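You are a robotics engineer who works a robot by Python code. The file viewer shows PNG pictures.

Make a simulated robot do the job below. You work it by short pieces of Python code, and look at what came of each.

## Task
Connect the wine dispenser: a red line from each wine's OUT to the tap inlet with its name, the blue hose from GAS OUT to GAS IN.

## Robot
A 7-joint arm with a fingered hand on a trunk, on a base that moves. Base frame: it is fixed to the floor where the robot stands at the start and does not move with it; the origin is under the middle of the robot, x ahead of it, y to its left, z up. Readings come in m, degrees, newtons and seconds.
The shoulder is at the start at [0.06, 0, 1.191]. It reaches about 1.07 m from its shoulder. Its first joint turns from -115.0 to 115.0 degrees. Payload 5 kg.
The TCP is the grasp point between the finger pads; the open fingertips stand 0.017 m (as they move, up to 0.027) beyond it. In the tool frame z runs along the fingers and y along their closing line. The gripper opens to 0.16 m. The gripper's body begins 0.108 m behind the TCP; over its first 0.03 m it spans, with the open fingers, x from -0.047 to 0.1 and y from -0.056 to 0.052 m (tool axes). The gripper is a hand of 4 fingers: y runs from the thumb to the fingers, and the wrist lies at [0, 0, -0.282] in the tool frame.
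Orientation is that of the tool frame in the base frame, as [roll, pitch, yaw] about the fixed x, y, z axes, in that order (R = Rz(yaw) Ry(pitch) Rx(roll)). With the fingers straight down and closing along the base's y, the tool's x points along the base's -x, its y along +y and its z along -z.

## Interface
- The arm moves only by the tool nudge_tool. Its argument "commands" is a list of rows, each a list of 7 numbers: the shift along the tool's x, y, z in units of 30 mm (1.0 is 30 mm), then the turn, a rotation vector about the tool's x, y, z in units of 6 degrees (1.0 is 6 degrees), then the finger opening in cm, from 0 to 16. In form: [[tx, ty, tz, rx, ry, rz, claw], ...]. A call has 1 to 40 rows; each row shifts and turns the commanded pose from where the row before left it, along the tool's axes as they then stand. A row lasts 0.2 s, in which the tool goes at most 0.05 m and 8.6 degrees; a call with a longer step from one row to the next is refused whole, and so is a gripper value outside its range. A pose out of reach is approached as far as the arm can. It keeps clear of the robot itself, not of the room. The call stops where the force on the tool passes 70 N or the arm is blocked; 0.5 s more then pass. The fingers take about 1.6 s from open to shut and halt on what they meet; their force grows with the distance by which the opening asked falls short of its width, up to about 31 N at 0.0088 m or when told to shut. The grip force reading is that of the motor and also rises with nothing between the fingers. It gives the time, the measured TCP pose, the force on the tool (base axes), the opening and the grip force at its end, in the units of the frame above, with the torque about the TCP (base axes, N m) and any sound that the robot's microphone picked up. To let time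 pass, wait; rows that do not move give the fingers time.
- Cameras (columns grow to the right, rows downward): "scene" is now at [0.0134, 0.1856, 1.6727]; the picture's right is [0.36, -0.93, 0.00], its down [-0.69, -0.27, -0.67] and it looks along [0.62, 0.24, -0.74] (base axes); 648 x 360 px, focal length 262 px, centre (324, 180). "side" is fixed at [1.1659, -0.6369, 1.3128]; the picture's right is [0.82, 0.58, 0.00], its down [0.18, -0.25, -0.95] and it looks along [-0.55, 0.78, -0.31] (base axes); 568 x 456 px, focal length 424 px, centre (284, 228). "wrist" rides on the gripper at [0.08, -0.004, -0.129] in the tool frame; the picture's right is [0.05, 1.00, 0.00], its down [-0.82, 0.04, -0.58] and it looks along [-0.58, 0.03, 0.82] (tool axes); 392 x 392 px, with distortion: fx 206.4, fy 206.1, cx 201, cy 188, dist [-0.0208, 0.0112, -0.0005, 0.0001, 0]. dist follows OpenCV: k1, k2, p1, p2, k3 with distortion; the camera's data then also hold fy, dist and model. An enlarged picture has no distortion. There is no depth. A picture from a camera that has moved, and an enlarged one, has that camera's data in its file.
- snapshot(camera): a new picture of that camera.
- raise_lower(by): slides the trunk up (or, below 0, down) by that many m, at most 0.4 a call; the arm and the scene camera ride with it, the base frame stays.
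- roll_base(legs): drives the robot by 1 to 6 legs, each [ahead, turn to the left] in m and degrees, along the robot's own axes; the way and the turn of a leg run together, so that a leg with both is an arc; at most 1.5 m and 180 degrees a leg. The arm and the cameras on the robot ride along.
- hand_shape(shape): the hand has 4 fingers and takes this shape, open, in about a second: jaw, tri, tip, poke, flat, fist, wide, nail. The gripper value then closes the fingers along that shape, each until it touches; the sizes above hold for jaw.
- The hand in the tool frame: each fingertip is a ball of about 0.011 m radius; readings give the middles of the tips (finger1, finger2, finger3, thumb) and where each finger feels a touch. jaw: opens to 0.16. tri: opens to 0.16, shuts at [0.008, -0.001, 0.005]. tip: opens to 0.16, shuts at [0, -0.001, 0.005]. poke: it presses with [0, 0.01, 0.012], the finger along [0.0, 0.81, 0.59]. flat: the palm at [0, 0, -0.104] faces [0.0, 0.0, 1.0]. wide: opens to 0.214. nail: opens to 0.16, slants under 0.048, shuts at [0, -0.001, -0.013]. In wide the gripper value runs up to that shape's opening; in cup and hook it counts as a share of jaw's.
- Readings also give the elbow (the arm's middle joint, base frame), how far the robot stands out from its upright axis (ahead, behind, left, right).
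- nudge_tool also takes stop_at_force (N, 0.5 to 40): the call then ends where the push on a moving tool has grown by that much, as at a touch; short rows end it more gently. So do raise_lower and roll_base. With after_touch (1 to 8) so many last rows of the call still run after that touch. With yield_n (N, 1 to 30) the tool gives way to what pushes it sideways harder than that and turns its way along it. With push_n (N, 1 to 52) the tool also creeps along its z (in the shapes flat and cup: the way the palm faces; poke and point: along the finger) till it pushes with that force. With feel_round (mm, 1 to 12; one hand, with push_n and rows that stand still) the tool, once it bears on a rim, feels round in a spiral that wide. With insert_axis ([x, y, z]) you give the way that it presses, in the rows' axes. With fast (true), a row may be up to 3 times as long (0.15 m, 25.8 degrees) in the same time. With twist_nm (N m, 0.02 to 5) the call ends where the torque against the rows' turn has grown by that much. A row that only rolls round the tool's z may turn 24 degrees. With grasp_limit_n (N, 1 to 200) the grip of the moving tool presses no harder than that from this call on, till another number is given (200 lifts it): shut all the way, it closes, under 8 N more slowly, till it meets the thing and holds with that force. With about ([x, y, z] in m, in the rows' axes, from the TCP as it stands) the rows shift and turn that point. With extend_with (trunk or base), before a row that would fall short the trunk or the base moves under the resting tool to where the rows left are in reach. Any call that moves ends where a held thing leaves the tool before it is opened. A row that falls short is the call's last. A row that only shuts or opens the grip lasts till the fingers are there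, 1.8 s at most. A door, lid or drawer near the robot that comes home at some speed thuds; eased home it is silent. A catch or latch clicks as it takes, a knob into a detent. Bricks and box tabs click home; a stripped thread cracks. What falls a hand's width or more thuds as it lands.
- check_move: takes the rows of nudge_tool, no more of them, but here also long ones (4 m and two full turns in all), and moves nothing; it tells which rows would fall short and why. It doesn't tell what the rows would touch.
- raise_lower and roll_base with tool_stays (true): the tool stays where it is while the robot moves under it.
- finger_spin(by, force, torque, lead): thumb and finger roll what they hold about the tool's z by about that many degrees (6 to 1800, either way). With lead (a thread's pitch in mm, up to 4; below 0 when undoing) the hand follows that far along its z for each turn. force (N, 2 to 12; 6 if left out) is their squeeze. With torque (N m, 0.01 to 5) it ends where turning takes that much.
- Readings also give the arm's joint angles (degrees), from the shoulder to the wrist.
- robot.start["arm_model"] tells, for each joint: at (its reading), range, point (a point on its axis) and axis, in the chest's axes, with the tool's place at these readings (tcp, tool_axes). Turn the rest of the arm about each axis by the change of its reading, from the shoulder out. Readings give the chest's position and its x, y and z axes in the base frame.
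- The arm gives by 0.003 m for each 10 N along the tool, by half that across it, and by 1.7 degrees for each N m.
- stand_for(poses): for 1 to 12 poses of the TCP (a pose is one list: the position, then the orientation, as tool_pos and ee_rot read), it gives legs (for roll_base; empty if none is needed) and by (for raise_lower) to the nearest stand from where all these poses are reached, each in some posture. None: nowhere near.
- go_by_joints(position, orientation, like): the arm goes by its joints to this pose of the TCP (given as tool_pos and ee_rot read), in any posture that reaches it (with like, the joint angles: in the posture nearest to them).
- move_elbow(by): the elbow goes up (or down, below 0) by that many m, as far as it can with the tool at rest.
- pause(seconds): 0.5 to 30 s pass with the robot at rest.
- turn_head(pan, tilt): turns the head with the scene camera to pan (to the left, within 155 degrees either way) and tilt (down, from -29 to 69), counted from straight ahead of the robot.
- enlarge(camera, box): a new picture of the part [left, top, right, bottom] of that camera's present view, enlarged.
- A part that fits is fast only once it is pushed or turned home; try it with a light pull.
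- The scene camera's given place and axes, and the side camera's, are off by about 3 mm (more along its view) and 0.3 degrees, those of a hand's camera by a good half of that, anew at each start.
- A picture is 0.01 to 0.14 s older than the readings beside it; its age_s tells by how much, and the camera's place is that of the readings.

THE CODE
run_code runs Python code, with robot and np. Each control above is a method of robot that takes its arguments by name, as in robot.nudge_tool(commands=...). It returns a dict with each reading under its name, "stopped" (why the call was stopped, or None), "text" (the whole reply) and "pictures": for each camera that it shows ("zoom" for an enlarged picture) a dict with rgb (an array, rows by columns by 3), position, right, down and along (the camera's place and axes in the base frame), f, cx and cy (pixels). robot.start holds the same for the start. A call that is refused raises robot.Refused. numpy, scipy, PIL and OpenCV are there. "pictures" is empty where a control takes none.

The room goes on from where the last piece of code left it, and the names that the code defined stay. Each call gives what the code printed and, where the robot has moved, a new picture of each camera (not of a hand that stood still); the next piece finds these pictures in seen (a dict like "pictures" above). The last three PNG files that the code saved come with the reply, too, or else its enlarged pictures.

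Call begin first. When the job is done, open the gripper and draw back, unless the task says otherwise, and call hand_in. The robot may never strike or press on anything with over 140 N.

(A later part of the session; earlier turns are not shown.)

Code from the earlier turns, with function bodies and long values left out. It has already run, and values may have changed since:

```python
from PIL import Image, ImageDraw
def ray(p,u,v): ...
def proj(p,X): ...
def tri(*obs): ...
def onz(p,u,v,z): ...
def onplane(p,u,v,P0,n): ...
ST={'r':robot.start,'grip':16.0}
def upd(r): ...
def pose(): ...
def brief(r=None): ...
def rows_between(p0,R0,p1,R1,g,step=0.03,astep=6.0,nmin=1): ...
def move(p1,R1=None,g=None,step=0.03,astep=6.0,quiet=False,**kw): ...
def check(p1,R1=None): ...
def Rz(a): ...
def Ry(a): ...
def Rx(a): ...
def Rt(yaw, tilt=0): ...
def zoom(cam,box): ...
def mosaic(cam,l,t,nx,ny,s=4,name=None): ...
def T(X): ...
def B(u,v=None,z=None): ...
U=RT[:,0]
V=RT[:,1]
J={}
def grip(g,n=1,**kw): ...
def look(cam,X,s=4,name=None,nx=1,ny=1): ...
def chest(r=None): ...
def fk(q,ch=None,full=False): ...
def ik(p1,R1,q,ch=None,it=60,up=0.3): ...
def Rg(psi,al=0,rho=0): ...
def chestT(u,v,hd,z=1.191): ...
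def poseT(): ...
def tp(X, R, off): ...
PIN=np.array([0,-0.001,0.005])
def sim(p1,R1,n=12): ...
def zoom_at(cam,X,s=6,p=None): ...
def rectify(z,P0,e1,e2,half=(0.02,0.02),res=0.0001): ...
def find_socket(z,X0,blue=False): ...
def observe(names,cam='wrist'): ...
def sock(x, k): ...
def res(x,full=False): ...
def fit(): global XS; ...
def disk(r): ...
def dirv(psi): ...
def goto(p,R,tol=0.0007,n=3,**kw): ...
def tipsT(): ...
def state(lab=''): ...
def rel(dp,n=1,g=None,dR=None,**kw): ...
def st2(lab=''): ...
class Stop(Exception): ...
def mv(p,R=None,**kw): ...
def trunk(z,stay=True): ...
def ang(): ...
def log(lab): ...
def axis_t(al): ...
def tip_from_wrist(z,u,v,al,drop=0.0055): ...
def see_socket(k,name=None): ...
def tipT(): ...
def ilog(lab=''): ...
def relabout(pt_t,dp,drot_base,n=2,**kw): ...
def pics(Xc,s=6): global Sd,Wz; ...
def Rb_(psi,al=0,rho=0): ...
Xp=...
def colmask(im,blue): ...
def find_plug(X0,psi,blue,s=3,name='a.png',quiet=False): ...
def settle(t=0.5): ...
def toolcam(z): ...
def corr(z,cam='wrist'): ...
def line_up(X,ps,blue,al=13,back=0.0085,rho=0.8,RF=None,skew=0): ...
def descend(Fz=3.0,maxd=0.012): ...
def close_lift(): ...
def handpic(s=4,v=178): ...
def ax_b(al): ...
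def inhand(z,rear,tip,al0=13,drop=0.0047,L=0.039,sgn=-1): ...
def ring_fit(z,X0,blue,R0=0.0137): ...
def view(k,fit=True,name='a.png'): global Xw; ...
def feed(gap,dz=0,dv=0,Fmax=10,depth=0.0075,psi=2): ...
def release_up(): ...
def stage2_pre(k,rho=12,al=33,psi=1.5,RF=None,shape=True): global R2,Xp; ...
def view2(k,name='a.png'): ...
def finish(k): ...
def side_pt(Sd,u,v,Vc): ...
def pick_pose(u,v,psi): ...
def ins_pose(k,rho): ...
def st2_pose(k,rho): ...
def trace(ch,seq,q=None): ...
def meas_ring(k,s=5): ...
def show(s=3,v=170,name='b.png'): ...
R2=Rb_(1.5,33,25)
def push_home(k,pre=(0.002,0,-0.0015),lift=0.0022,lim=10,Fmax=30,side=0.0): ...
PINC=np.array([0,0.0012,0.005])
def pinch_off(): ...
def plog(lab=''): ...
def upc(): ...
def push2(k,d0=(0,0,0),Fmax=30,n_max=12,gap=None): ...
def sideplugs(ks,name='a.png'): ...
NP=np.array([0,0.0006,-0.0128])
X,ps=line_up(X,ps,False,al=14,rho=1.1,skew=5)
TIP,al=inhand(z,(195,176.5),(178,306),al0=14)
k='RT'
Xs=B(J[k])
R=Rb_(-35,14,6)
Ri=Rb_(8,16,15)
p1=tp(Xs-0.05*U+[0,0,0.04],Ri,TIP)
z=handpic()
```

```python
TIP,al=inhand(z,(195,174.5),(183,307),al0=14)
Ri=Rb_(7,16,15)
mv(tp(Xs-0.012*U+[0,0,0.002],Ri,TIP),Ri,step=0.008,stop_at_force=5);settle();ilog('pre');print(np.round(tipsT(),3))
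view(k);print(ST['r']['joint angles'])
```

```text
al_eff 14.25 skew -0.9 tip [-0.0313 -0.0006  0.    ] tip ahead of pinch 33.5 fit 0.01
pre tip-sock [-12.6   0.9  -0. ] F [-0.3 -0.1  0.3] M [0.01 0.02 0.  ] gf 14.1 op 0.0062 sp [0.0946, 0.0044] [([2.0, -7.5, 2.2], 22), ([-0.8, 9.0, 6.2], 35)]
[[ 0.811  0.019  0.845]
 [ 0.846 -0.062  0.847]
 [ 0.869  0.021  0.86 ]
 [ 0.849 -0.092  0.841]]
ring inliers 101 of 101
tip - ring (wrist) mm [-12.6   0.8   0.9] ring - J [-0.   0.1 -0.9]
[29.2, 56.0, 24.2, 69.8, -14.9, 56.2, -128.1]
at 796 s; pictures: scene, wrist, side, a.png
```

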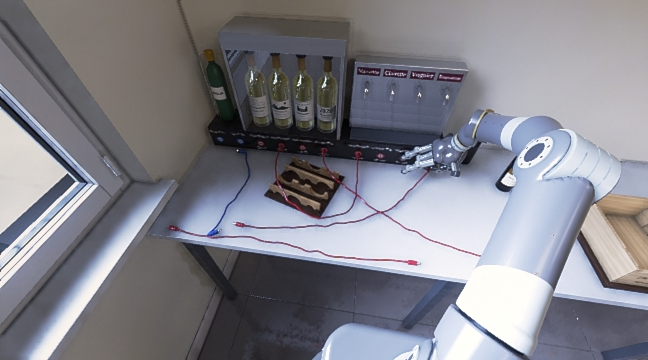

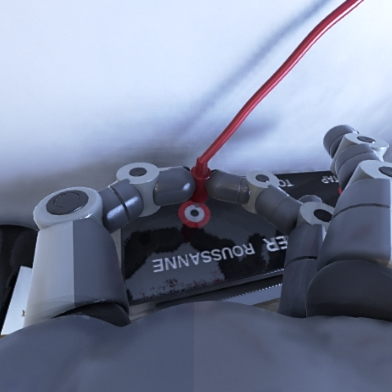

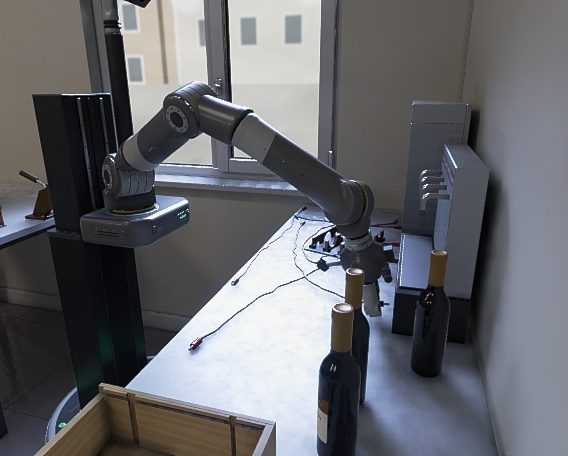

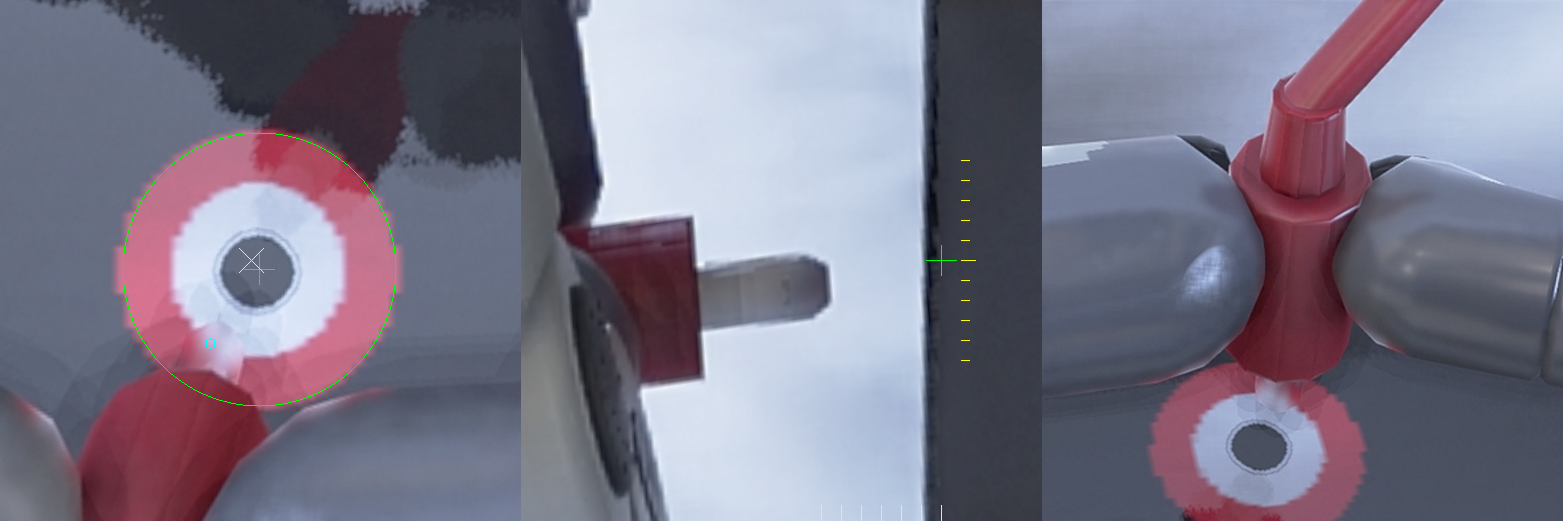

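```python
r=relabout(TIP,B(0.0055,-0.0006,0.0003),np.array([0,0,3.0])+2*V,2);settle();ilog('near');view(k)
```

```text
near tip-sock [-6.   2.   1.7] F [-0.1  0.3 -0.3] M [ 0.02 -0.02 -0.01] gf 14.0 op 0.0062 sp [0.0946, 0.0044] [([0.6, -8.7, 2.8], 18), ([-0.9, 9.4, 5.3], 30)]
ring inliers 101 of 101
tip - ring (wrist) mm [-6.   0.3  1.8] ring - J [ 0.   1.7 -0.1]
at 798 s; pictures: scene, wrist, side, a.png
```

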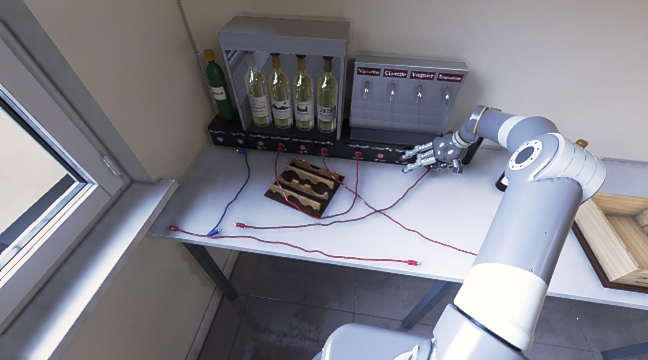

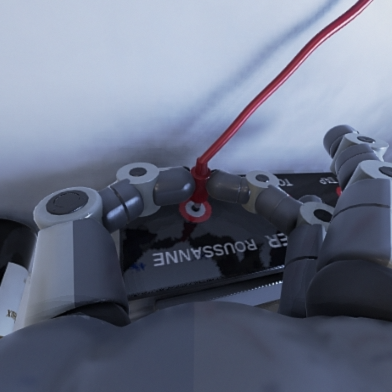

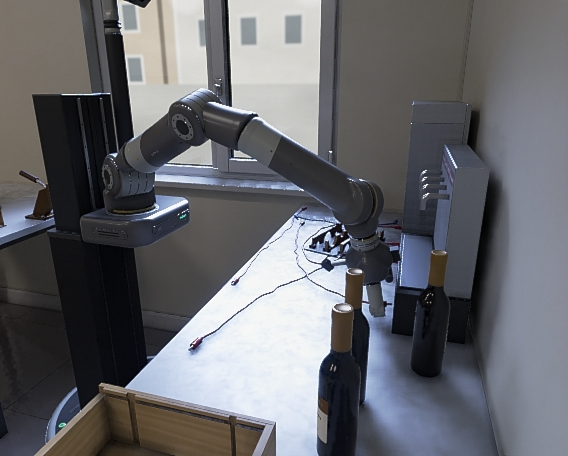

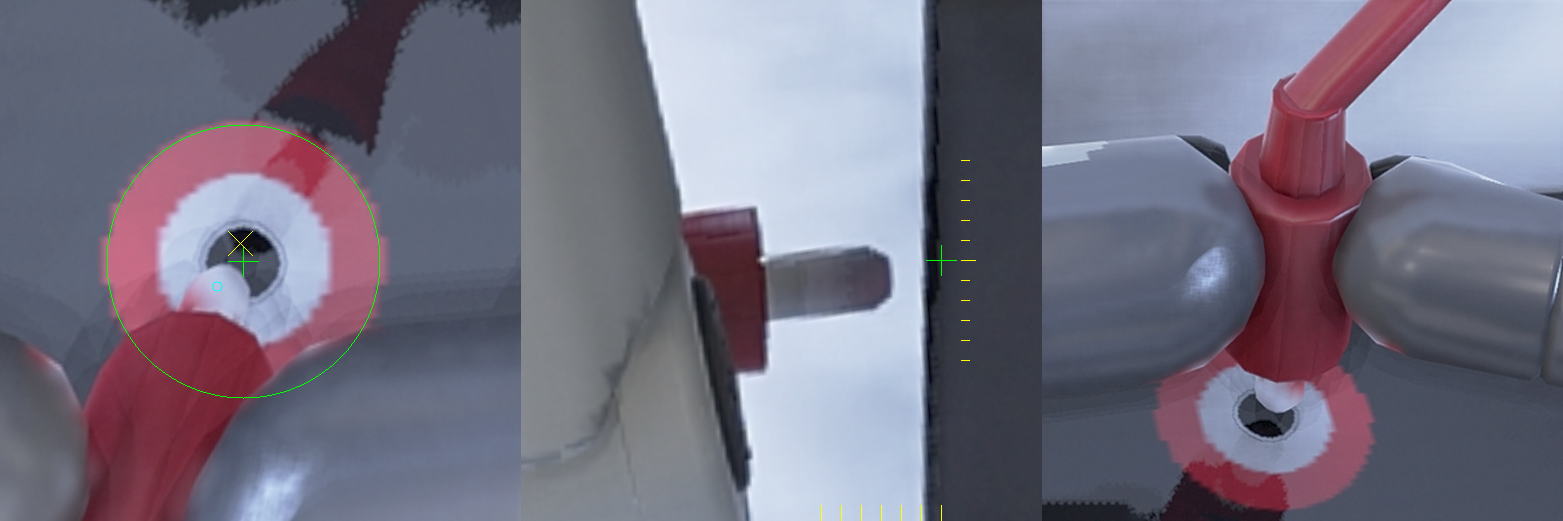

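```python
feed(0.003,dz=-0.0004,psi=3);view(k)
```

```text
0 depth 2.1 F [ 0.  -0.2  0.7] M [ 0.   -0.02  0.01] gf 14.1 0.0062 [([0.8, -7.5, 2.1], 17), ([-0.4, 9.1, 5.6], 32)] 
1 depth 3.3 F [ 0.2 -0.4 -0.2] M [-0.01  0.03 -0.03] gf 13.9 0.0062 [([1.6, -7.8, 2.3], 20), ([-1.1, 8.8, 5.1], 31)] 
2 depth 3.8 F [-2.2 -1.6  0. ] M [-0.02 -0.02 -0.08] gf 20.5 0.0062 [([1.2, -7.8, 2.8], 21), ([-1.6, 8.6, 6.9], 39)] 
3 depth 4.9 F [-6.1 -1.4 -0.6] M [ 0.03 -0.02 -0.06] gf 31.0 0.0057 [([-1.6, -9.1, 4.1], 26), ([-3.0, 8.7, 7.1], 42)] 
4 depth 5.9 F [-7.3 -2.3 -0.7] M [ 0.07 -0.02 -0.03] gf 31.3 0.0056 [([-1.4, -8.9, 5.5], 33), ([-4.1, 8.6, 7.6], 45)] spare
5 depth 6.1 F [-8.3 -1.1  0.4] M [ 0.05 -0.02 -0.01] gf 30.6 0.0056 [([-2.0, -8.5, 4.6], 31), ([-2.6, 9.0, 7.4], 41)] spare
6 depth 7.5 F [-10.7  -2.4   0.5] M [ 0.01 -0.16  0.23] gf 31.2 0.0056 [([-2.2, -8.5, 5.4], 34), ([-2.6, 9.1, 7.8], 42)] spare
ring inliers 86 of 93
tip - ring (wrist) mm [ 4.5  0.7 -0. ] ring - J [ 0.   0.7 -0.6]
at 802 s; pictures: scene, wrist, side, a.png
```

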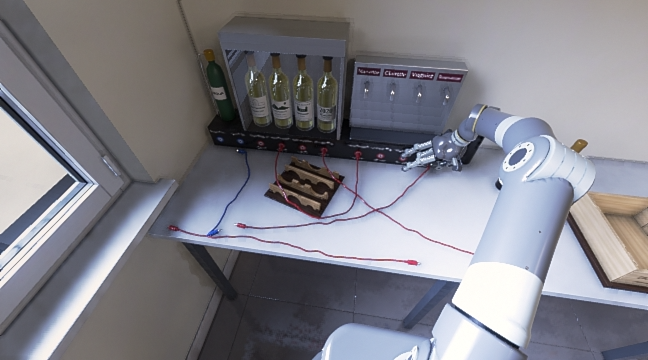

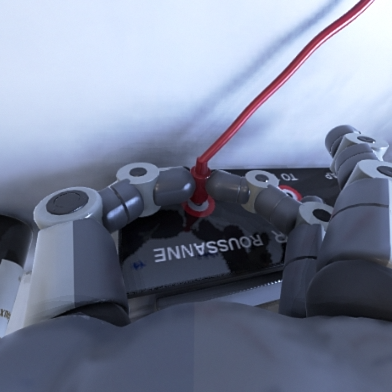

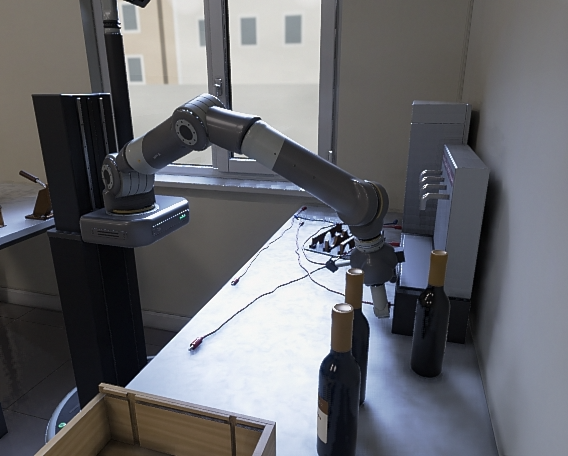

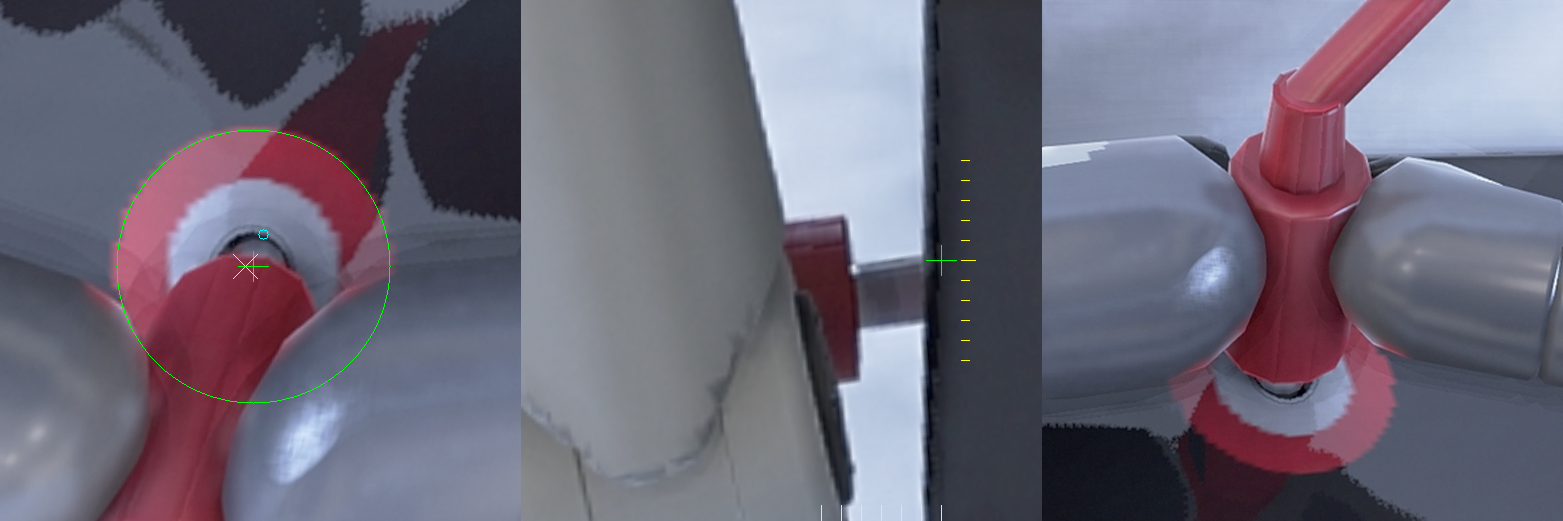

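```python
def stage2_pre(k,rho=12,al=33,psi=4,shape=True,gap=0.007,dz=0.0):
    global R2,Xp
    R2=Rb_(psi,al,rho)
    if shape:
        mv(tp(Xs-0.07*U+[0,0,0.075],R2,PINC),R2,step=0.02,astep=5)
        r=upd(robot.hand_shape(shape='tip'));r=grip(2.4)
    mv(tp(Xs-0.043*U+[0,0,0.022],R2,PINC),R2,step=0.015,g=2.4);settle()
    z=corr(zoom_at('wrist',Xs-0.015*U,4));Xr,im=ring_fit(z,Xs,k[0]=='G')
    dv=(Xr-Xs)@V if Xr is not None else 0;print('ring-J',None if Xr is None else np.round(T(Xr-Xs)*1000,1))
    if abs(dv)>0.003:dv=0
    Xp=Xs+dv*V
    mv(tp(Xp-(gap+0.034)*U+[0,0,dz],R2,PINC),R2,step=0.006,stop_at_force=5);settle();plog('pre')
    view2(k)
release_up();settle();sideplugs([k],'b.png')
R2=Rb_(4,33,15);sim(tp(Xs-0.043*U,R2,PIN),R2)
stage2_pre(k,15,gap=0.0075,dz=-0.001);print(ST['r']['joint angles'])
```

```text
open F [-0.25, 0.03, 0.08] None
sim [  41.   50.   33.   92.    0.   22. -125.] 0.0 0.0
ring inliers 77 of 81
ring-J [0.  0.  0.7]
pre pinchC-sock [-40.8  -0.2  -1.2] F [ 0.3  0.2 -0. ] M [-0.02 -0.03 -0.01] gf 0.1 op 0.024 yc -1.5 ('no touch', None)  []
[41.2, 50.5, 33.8, 90.7, 0.4, 23.0, -126.2]
at 818 s; pictures: scene, wrist, side, b.png, a.png
```

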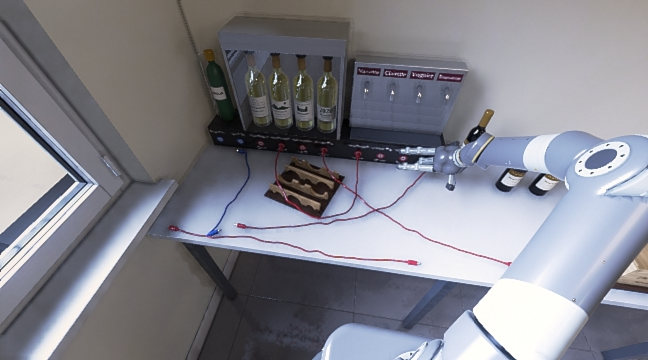

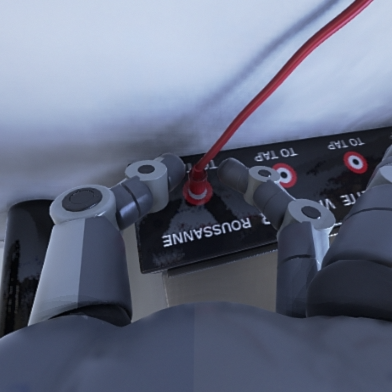

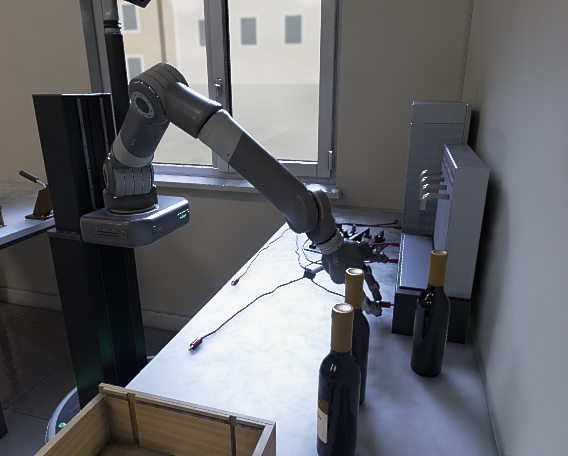

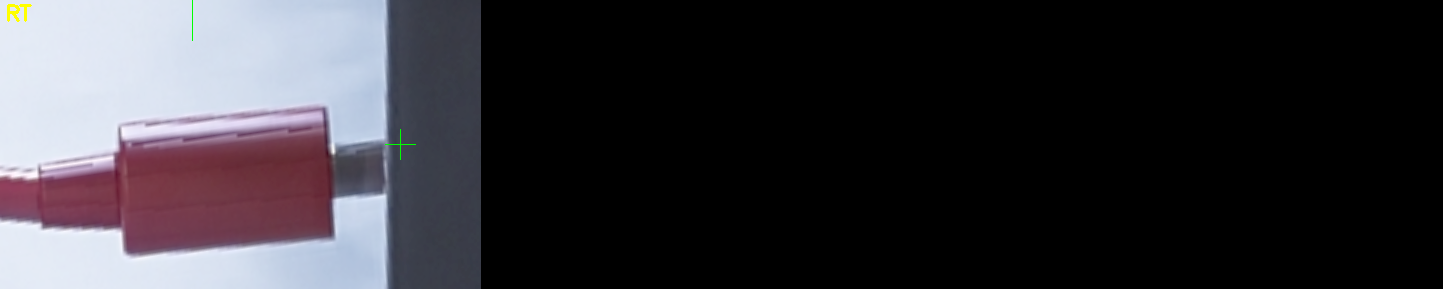

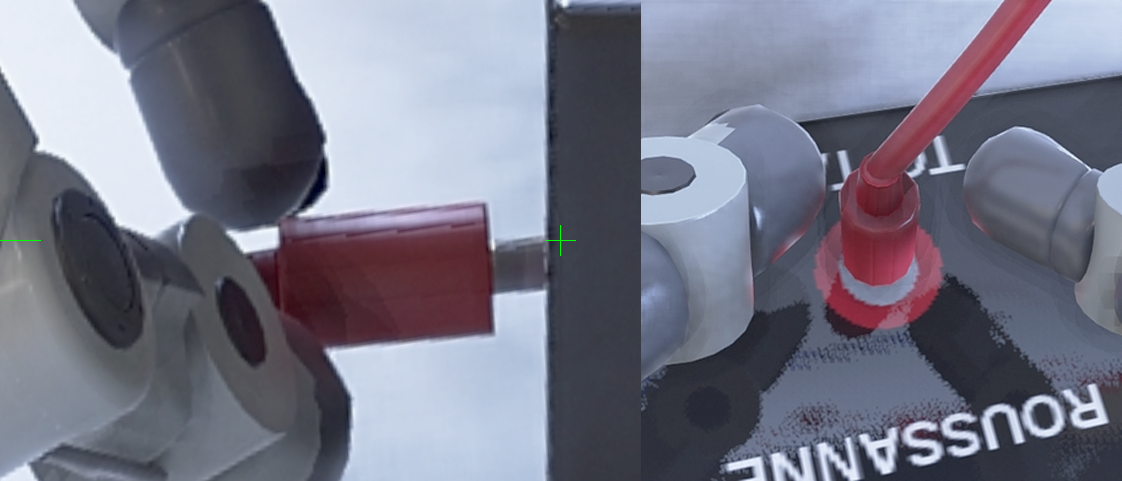

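```python
def shut_neck(d0=(0,0,0),lim=18):
    if np.any(d0):rel(B(d0),1)
    for it in range(3):
        r=grip(0,grasp_limit_n=10)
        for i in range(3):
            if r['gripper_force']>2.5:break
            r=grip(0,2)
        us=[]
        for i in range(3):
            settle();u,n=upc();us+=[x for x in u if x is not None]
        m=np.mean(us) if us else 0;plog('shut');print('   up',np.round(m,2),us)
        if abs(m)<0.8 or it==2:break
        r=grip(1.3);r=rel(m*0.0014*n,1)
    r=grip(0,2,grasp_limit_n=lim);plog('firm')
shut_neck((0.001,-0.002,0))
r=rel(B(0,0.002,0.0008),1);settle();plog('level');print(upc()[0]);view2(k)
```

```text
shut pinchC-sock [-41.9  -1.7  -0.3] F [-2.8  0.4  0.3] M [-0.04  0.01  0.  ] gf 10.1 op 0.009 yc -2.9 [([-3.3, -5.9, 1.2], 31), ([-5.1, 8.7, 4.7], 39)]  []
   up -0.68 [-0.6, -1.2, -0.2, -1.5, 0.7, -1.3]
firm pinchC-sock [-41.9  -1.8  -0.4] F [-2.8  0.4 -0.1] M [ 0.01  0.01 -0.03] gf 18.0 op 0.0077 yc -2.9 [([-3.0, -6.0, 1.2], 28), ([-4.0, 8.8, 3.8], 32)]  []
level pinchC-sock [-42.   -1.2  -1. ] F [-3.3 -0.7 -0.2] M [ 0.01  0.02 -0.08] gf 18.6 op 0.0077 yc -2.9 [([-2.0, -6.2, 0.8], 19), ([-4.2, 8.5, 3.4], 32)]  []
[0.4, -0.6]
at 823 s; pictures: scene, wrist, side, a.png
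```

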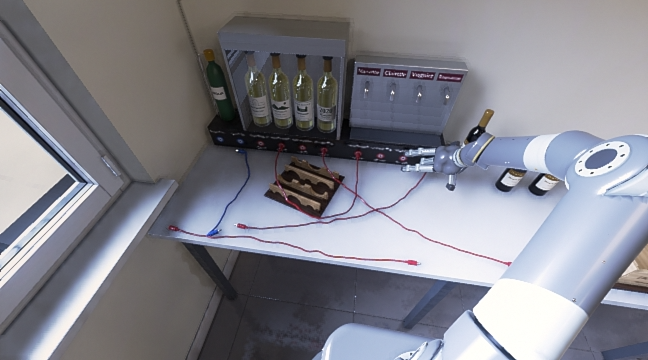

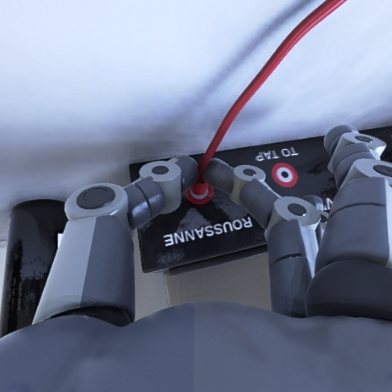

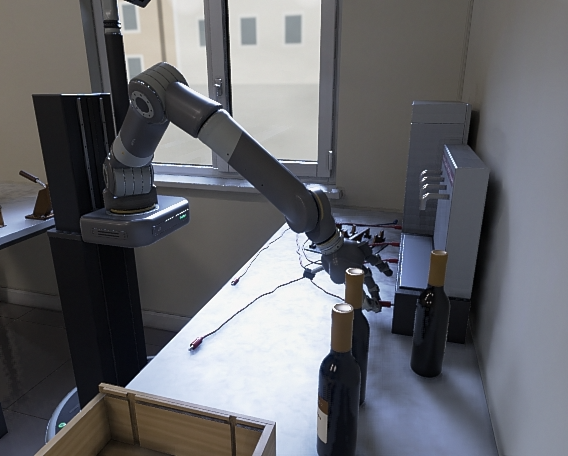

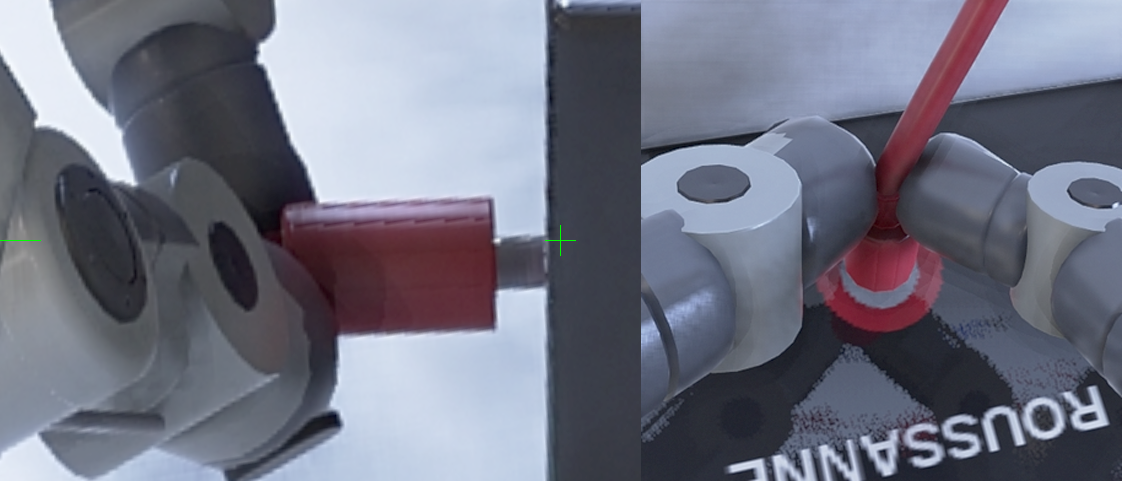

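```python
push2(k,(0,0.0003,0.0003),gap=0.007,Fmax=27)
```

```text
0 pinchC-sock [-41.4  -1.   -1.3] F [-6.9 -1.4  0.5] M [ 0.    0.06 -0.09] gf 17.9 op 0.0081 yc -2.9 [([-2.1, -5.6, 1.1], 23), ([-4.2, 9.5, 3.6], 30)]  []
   up [0.2, -0.8] adv 0.6
1 pinchC-sock [-41.2  -0.7  -1.9] F [-8.3 -1.8  0.2] M [-0.05  0.05 -0.07] gf 17.8 op 0.0081 yc -2.9 [([-2.5, -6.1, 0.9], 24), ([-5.2, 8.4, 3.2], 36)]  []
   up [0.6, 0.0] adv 0.8
2 pinchC-sock [-39.5  -1.6  -0.8] F [-11.4  -1.2   0.2] M [ 0.02  0.03 -0.08] gf 17.7 op 0.0082 yc -1.7 [([-2.1, -6.3, 0.9], 20), ([-4.7, 6.1, 3.6], 44)]  []
   up [0.3, -0.6] adv 2.5
3 pinchC-sock [-38.1  -1.1  -0.9] F [-15.2  -1.5  -0.4] M [ 0.    0.03 -0.12] gf 18.3 op 0.0082 yc -1.2 [([-2.8, -6.2, 1.9], 29), ([-5.2, 5.4, 2.7], 47)]  []
   up [-0.1, 0.4] adv 3.9
4 pinchC-sock [-36.9  -1.4  -1.2] F [-12.   -1.5   0.5] M [-0.01  0.07 -0.11] gf 18.1 op 0.0082 yc -1.3 [([-2.2, -6.2, 0.4], 20), ([-4.9, 6.1, 2.9], 43)]  []
   up [0.8, 0.1] adv 5.1
5 pinchC-sock [-33.9  -2.    0.1] F [-16.3  -0.9   0.3] M [ 0.04  0.06 -0.1 ] gf 18.0 op 0.0083 yc -1.3 [([-2.5, -6.1, 0.3], 22), ([-4.9, 5.4, 3.3], 48)]  []
   up [1.1, -0.2] adv 8.0
6 pinchC-sock [-33.8  -2.1  -0.2] F [-20.8   0.    0.7] M [-0.01  0.11 -0.1 ] gf 18.5 op 0.0083 yc -0.8 [([-2.9, -6.8, 1.4], 25), ([-5.5, 5.5, 3.2], 49)]  []
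   up [0.3, 0.2] adv 8.2
at 827 s; pictures: scene, wrist, side, a.png
```

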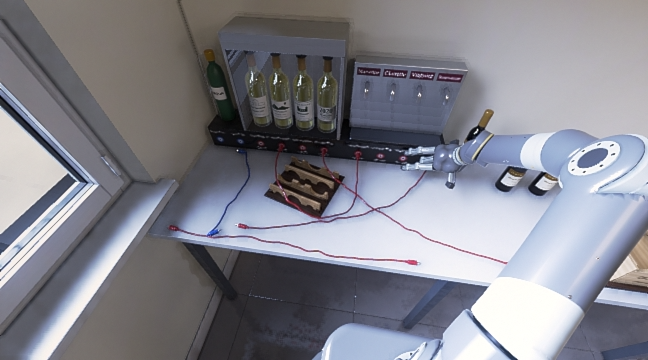

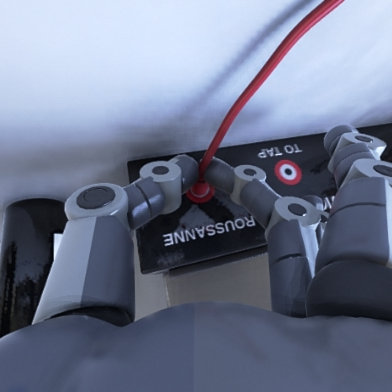

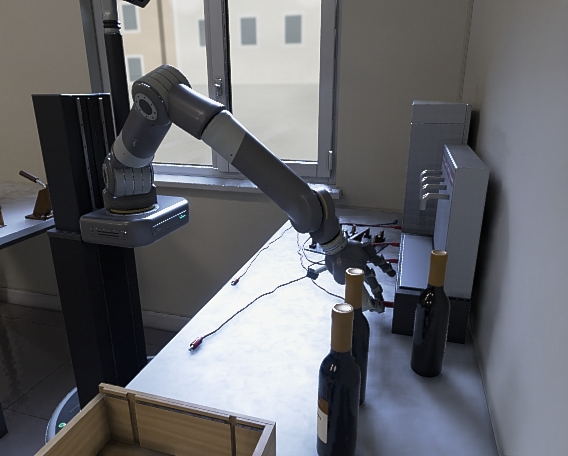

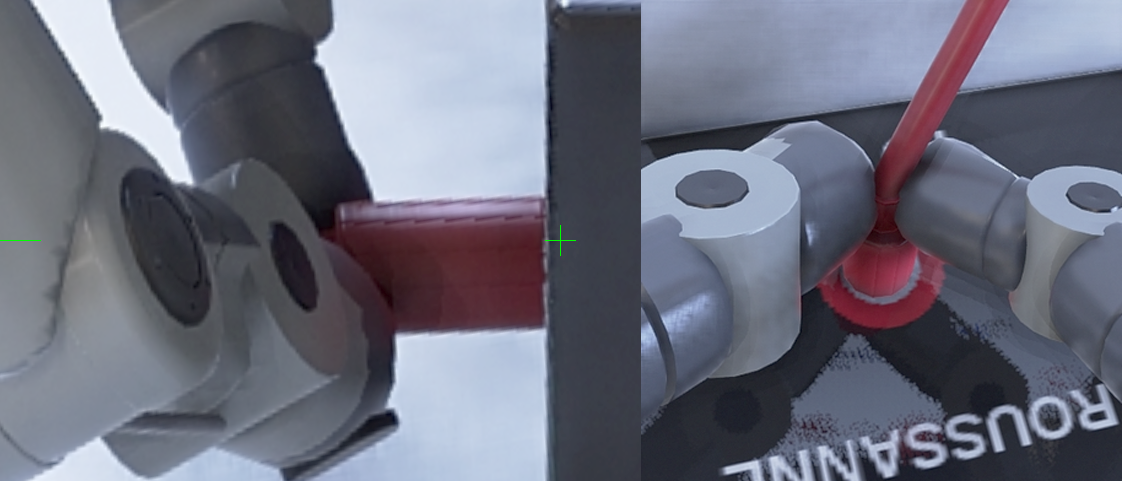

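```python
def finish(k,pull=True):
    r=rel(-0.007*U,2)
    if pull:
        for i in range(6):
            if T(ST['r']['ft_force'])[0]>2.5:break
            r=rel(-0.0012*U,1)
        plog('pull');r=rel(0.001*U,1)
    r=grip(2.4,grasp_limit_n=200);r=settle()
    r=rel(np.array([0,0,0.025])-0.004*U,3)
    r=rel(np.array([0,0,0.06])-0.04*U,3);settle()
finish(k);sideplugs([k],'b.png')
R=Rb_(10,12,3);mv(tp(B(0.68,0.10,0.98),R,PIN),R,step=0.02)
r=upd(robot.hand_shape(shape='nail'));r=grip(2.5)
R=Rb_(60,10,1);p1=tp(B(0.58,0.40,0.96),R,NP);sim(p1,R);mv(p1,R)
R=Rb_(90,13,0.8);p1=tp(B(0.535,0.53,0.87),R,NP);sim(p1,R);mv(p1,R);settle();brief()
```

```text
pull pinchC-sock [-35.6   0.7  -1.3] F [ 5.3 -0.5  0.2] M [ 0.02  0.03 -0.08] gf 18.0 op 0.0081 yc -1.3 [([-1.0, -7.9, -1.5], 13), ([-4.3, 5.9, 3.0], 42)]  []
sim [  -4.   29.   41.  102.  -34.   56. -113.] 0.0 0.0
sim [ -17.   46.   43.   94.  -43.   51. -126.] 0.0 0.0
{'stopped': None, 'tool_pos': [0.3362, 0.6775, 0.8564], 'ee_rot': [179.4, 13.3, -71.8], 'ft_force': [-0.6, 0.4, -1.0], 'wrist_torque': [0.05, 0.0, 0.04], 'opening': 0.0242, 'gripper_force': 0.0, 'joint angles': [-16.5, 45.5, 43.1, 94.5, -42.8, 49.6, -125.5], 'elbow': [0.3365, 0.2759, 1.3317]}
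at 845 s; pictures: scene, wrist, side, b.png
```

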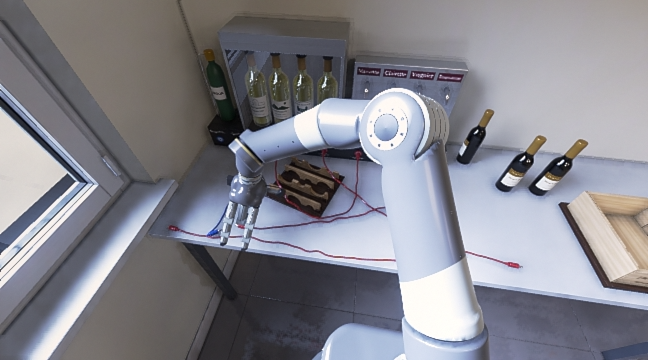

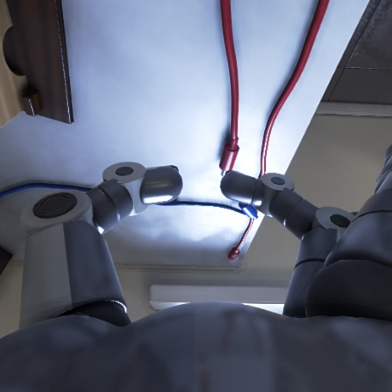

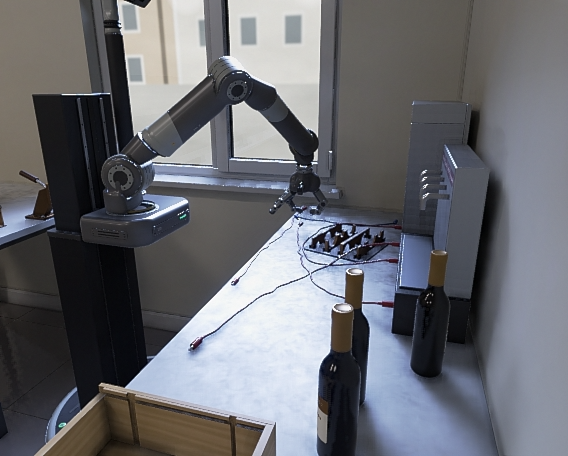

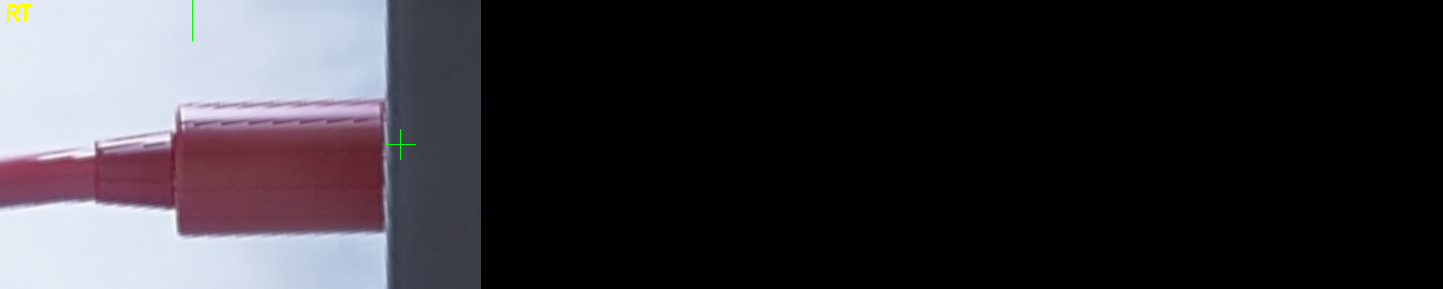

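```python
w=corr(robot.snapshot(camera='wrist')['pictures']['wrist']);X=onz(w,229,158,0.8072);print(T(X))
R=Rb_(85,13,0.8);mv(tp(X-0.008*V+[0,0,0.055],R,NP),R);settle()
X,ps=find_plug(X,85,False)
X,ps=line_up(X,ps,False,al=14,rho=1.1)
r=grip(2.0);settle();state();z=show()
```

```text
[0.5079 0.5593 0.8072]
plug [0.5076 0.5586 0.8072] psi 84.7 w 14.4 len 33.6
plug [0.5081 0.5606 0.8072] psi 84.5 w 14.4 len 35.8
plug [0.508  0.5595 0.8072] psi 85.0 w 14.5 len 37.4
residual mm [1.2 0.1]
 F [0.35, 0.05, 0.14] op 0.0194 gf 0.0 z [16.6 18.9 25.4 19.7] tips [-0.0001, 0.0199, -0.0121] [-0.0001, -0.0231, -0.0141] touch None
at 851 s; pictures: scene, wrist, side, a.png, b.png
```

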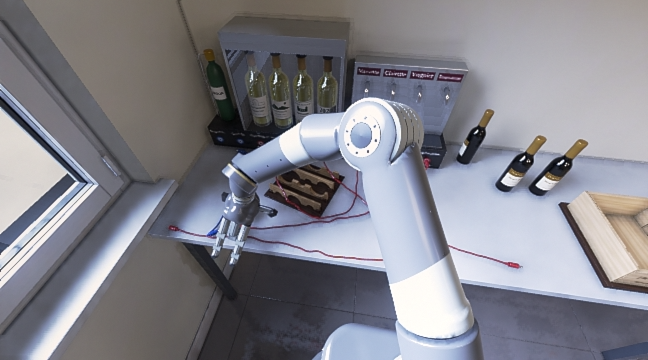

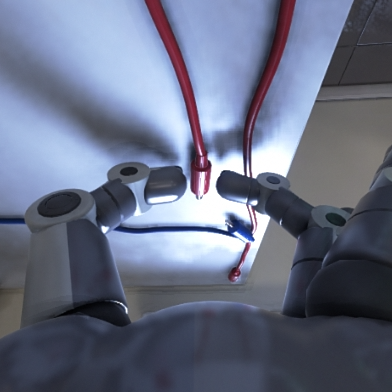

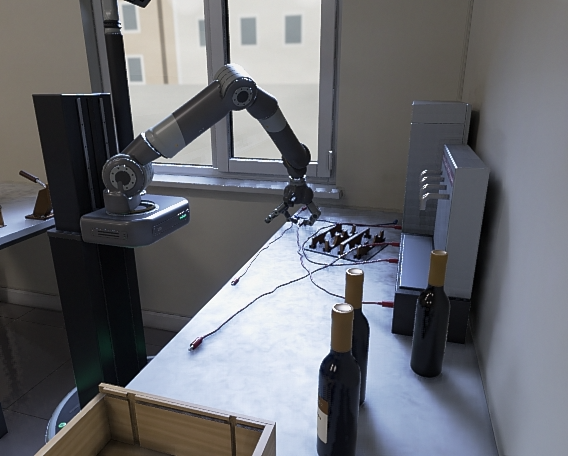

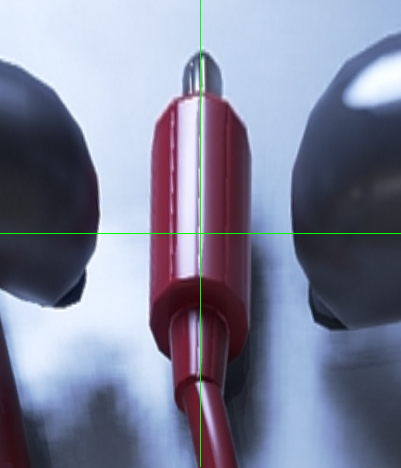

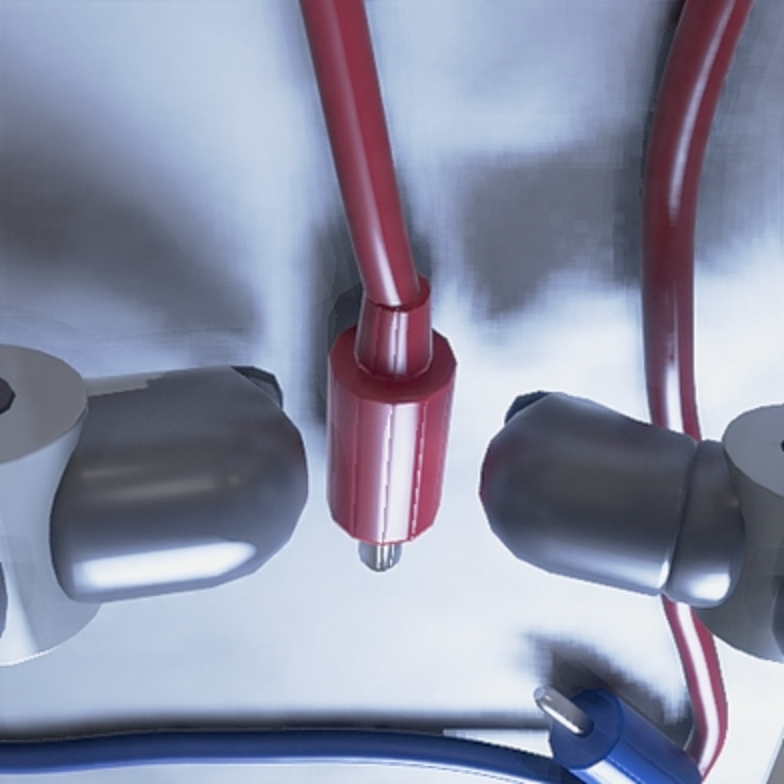

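```python
r=rel(0.0006*dirv(ps-90),1);descend(3.5);z=show(name='c.png')
close_lift()
def bigpic():
    z=handpic();Image.fromarray(np.clip((z['rgb']/255.)**0.7*255,0,255).astype('u1')).resize((784,784),Image.BICUBIC).save('a.png');return z
z=bigpic()
```

```text
down F [0.1, -0.6, 4.2] op 0.0206 gf 0.1 z [ 9.4 11.7 24.5 13.7] tips [-0.0001, 0.0199, -0.0121] [0.0001, -0.0228, -0.0154] touch [None, None, None, [0.0081, -0.0135, -0.0017]]
shut t 855.7 op 0.0101 gf 5.1 F [-1.2, 0.1, 3.1] [13.6 13.3] [([1.4, -7.7, 2.9], 23), ([3.3, 9.5, 4.7], 31)]
lift t 857.0 op 0.0095 gf 5.3 F [0.2, -0.8, 0.0] [40.8 41.4] [([-1.1, -8.5, 3.8], 25), ([0.4, 11.5, 4.7], 22)]
full t 858.1 op 0.006 gf 13.6 F [-0.5, 0.6, -0.9] [38.8 39.7] [([-2.6, -6.0, 4.4], 40), ([-2.3, 8.2, 6.0], 38)]
wait t 859.6 op 0.006 gf 13.8 F [-0.3, -0.2, -0.3] [38.8 39.7] [([-1.6, -6.0, 4.9], 41), ([-3.0, 8.9, 5.2], 34)]
at 860 s; pictures: scene, wrist, side, c.png, b.png, a.png
```

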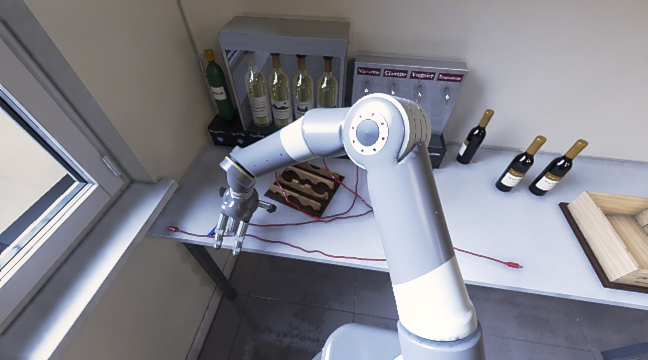

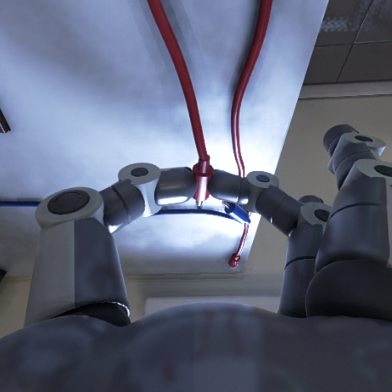

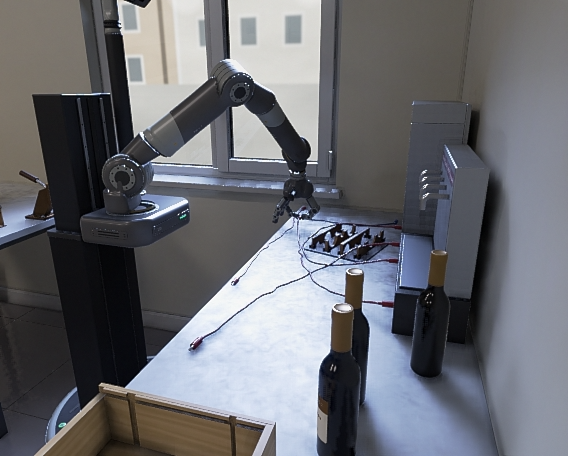

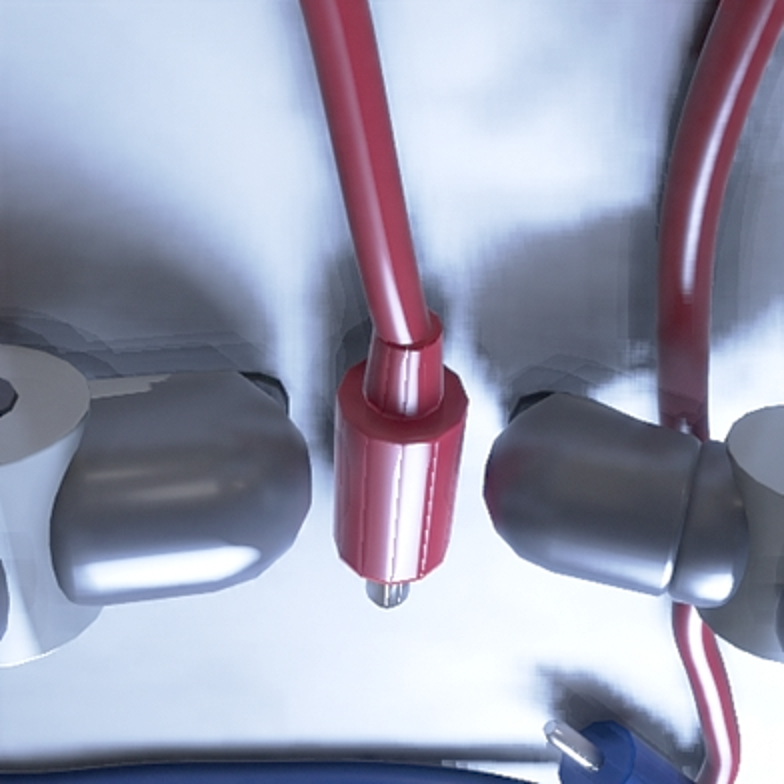

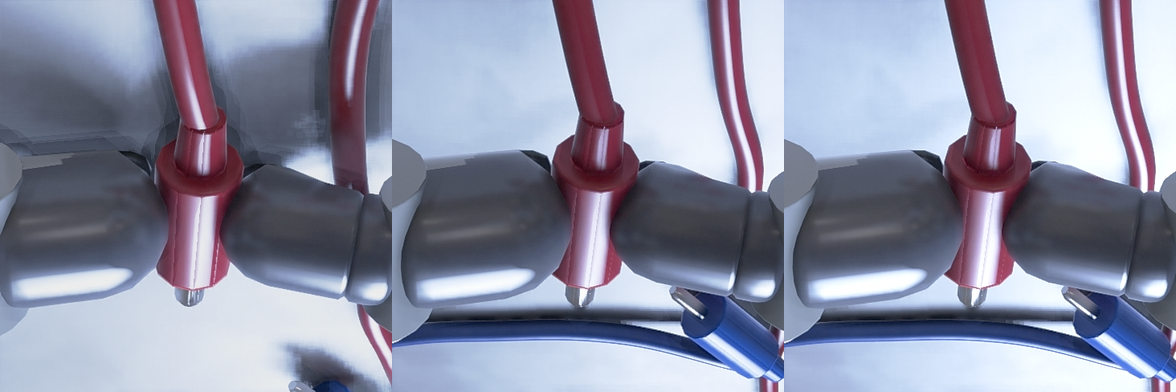

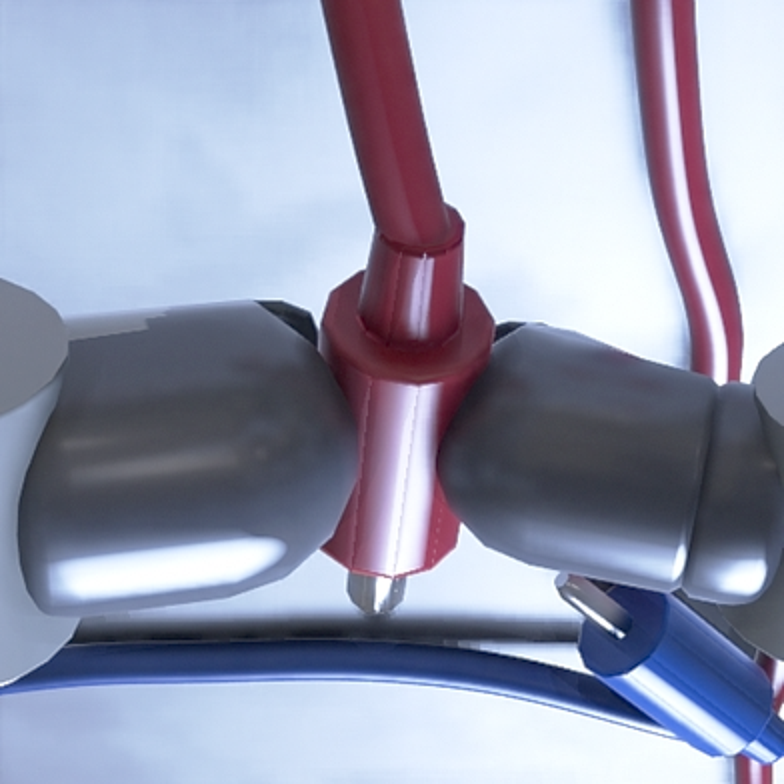

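```python
TIP,al=inhand(z,(204,162.5),(188,302),al0=14)
k='RO';Xs=B(J[k]);Ri=Rb_(8,15,20)
R=Rb_(80,13,1);mv(tp(B(0.54,0.52,0.93),R,NP),R,step=0.012);log('up')
R=Rb_(45,13,8);p1=tp(B(0.68,0.45,0.97),R,NP);sim(p1,R);mv(p1,R,step=0.012,astep=4);log('mid')
p1=tp(Xs-0.03*U+[0,0,0.06],Ri,TIP);sim(p1,Ri);mv(p1,Ri,step=0.012,astep=4);log('above');z=bigpic()
s=look('side',Xs-0.06*U+[0,0,0.02],5,'b.png')
```

```text
al_eff 13.0 skew -1.6 tip [-0.0288  0.0003 -0.0013] tip ahead of pinch 30.6 fit 0.02
up t 861.8 op 0.0058 gf 13.9 F [0.5, 0.2, -0.6] [129.9 131.2] [([-1.2, -7.1, 4.4], 33), ([-1.0, 9.4, 4.8], 28)]
sim [ -10.   41.   37.   81.  -34.   63. -107.] 0.0 0.0
mid t 865.0 op 0.0058 gf 13.7 F [0.4, 0.5, -0.6] [172.  169.4] [([-2.3, -7.2, 4.5], 35), ([-1.6, 9.1, 4.1], 26)]
sim [-10.  56.  29.  63. -25.  52. -81.] 0.0 0.0
above t 868.5 op 0.0065 gf 14.1 F [0.2, 0.0, -0.5] [105.3  96.8] [([-2.4, -7.2, 6.0], 42), ([-0.8, 8.2, 3.1], 21)]
at 869 s; pictures: scene, wrist, side, a.png, b.png
```

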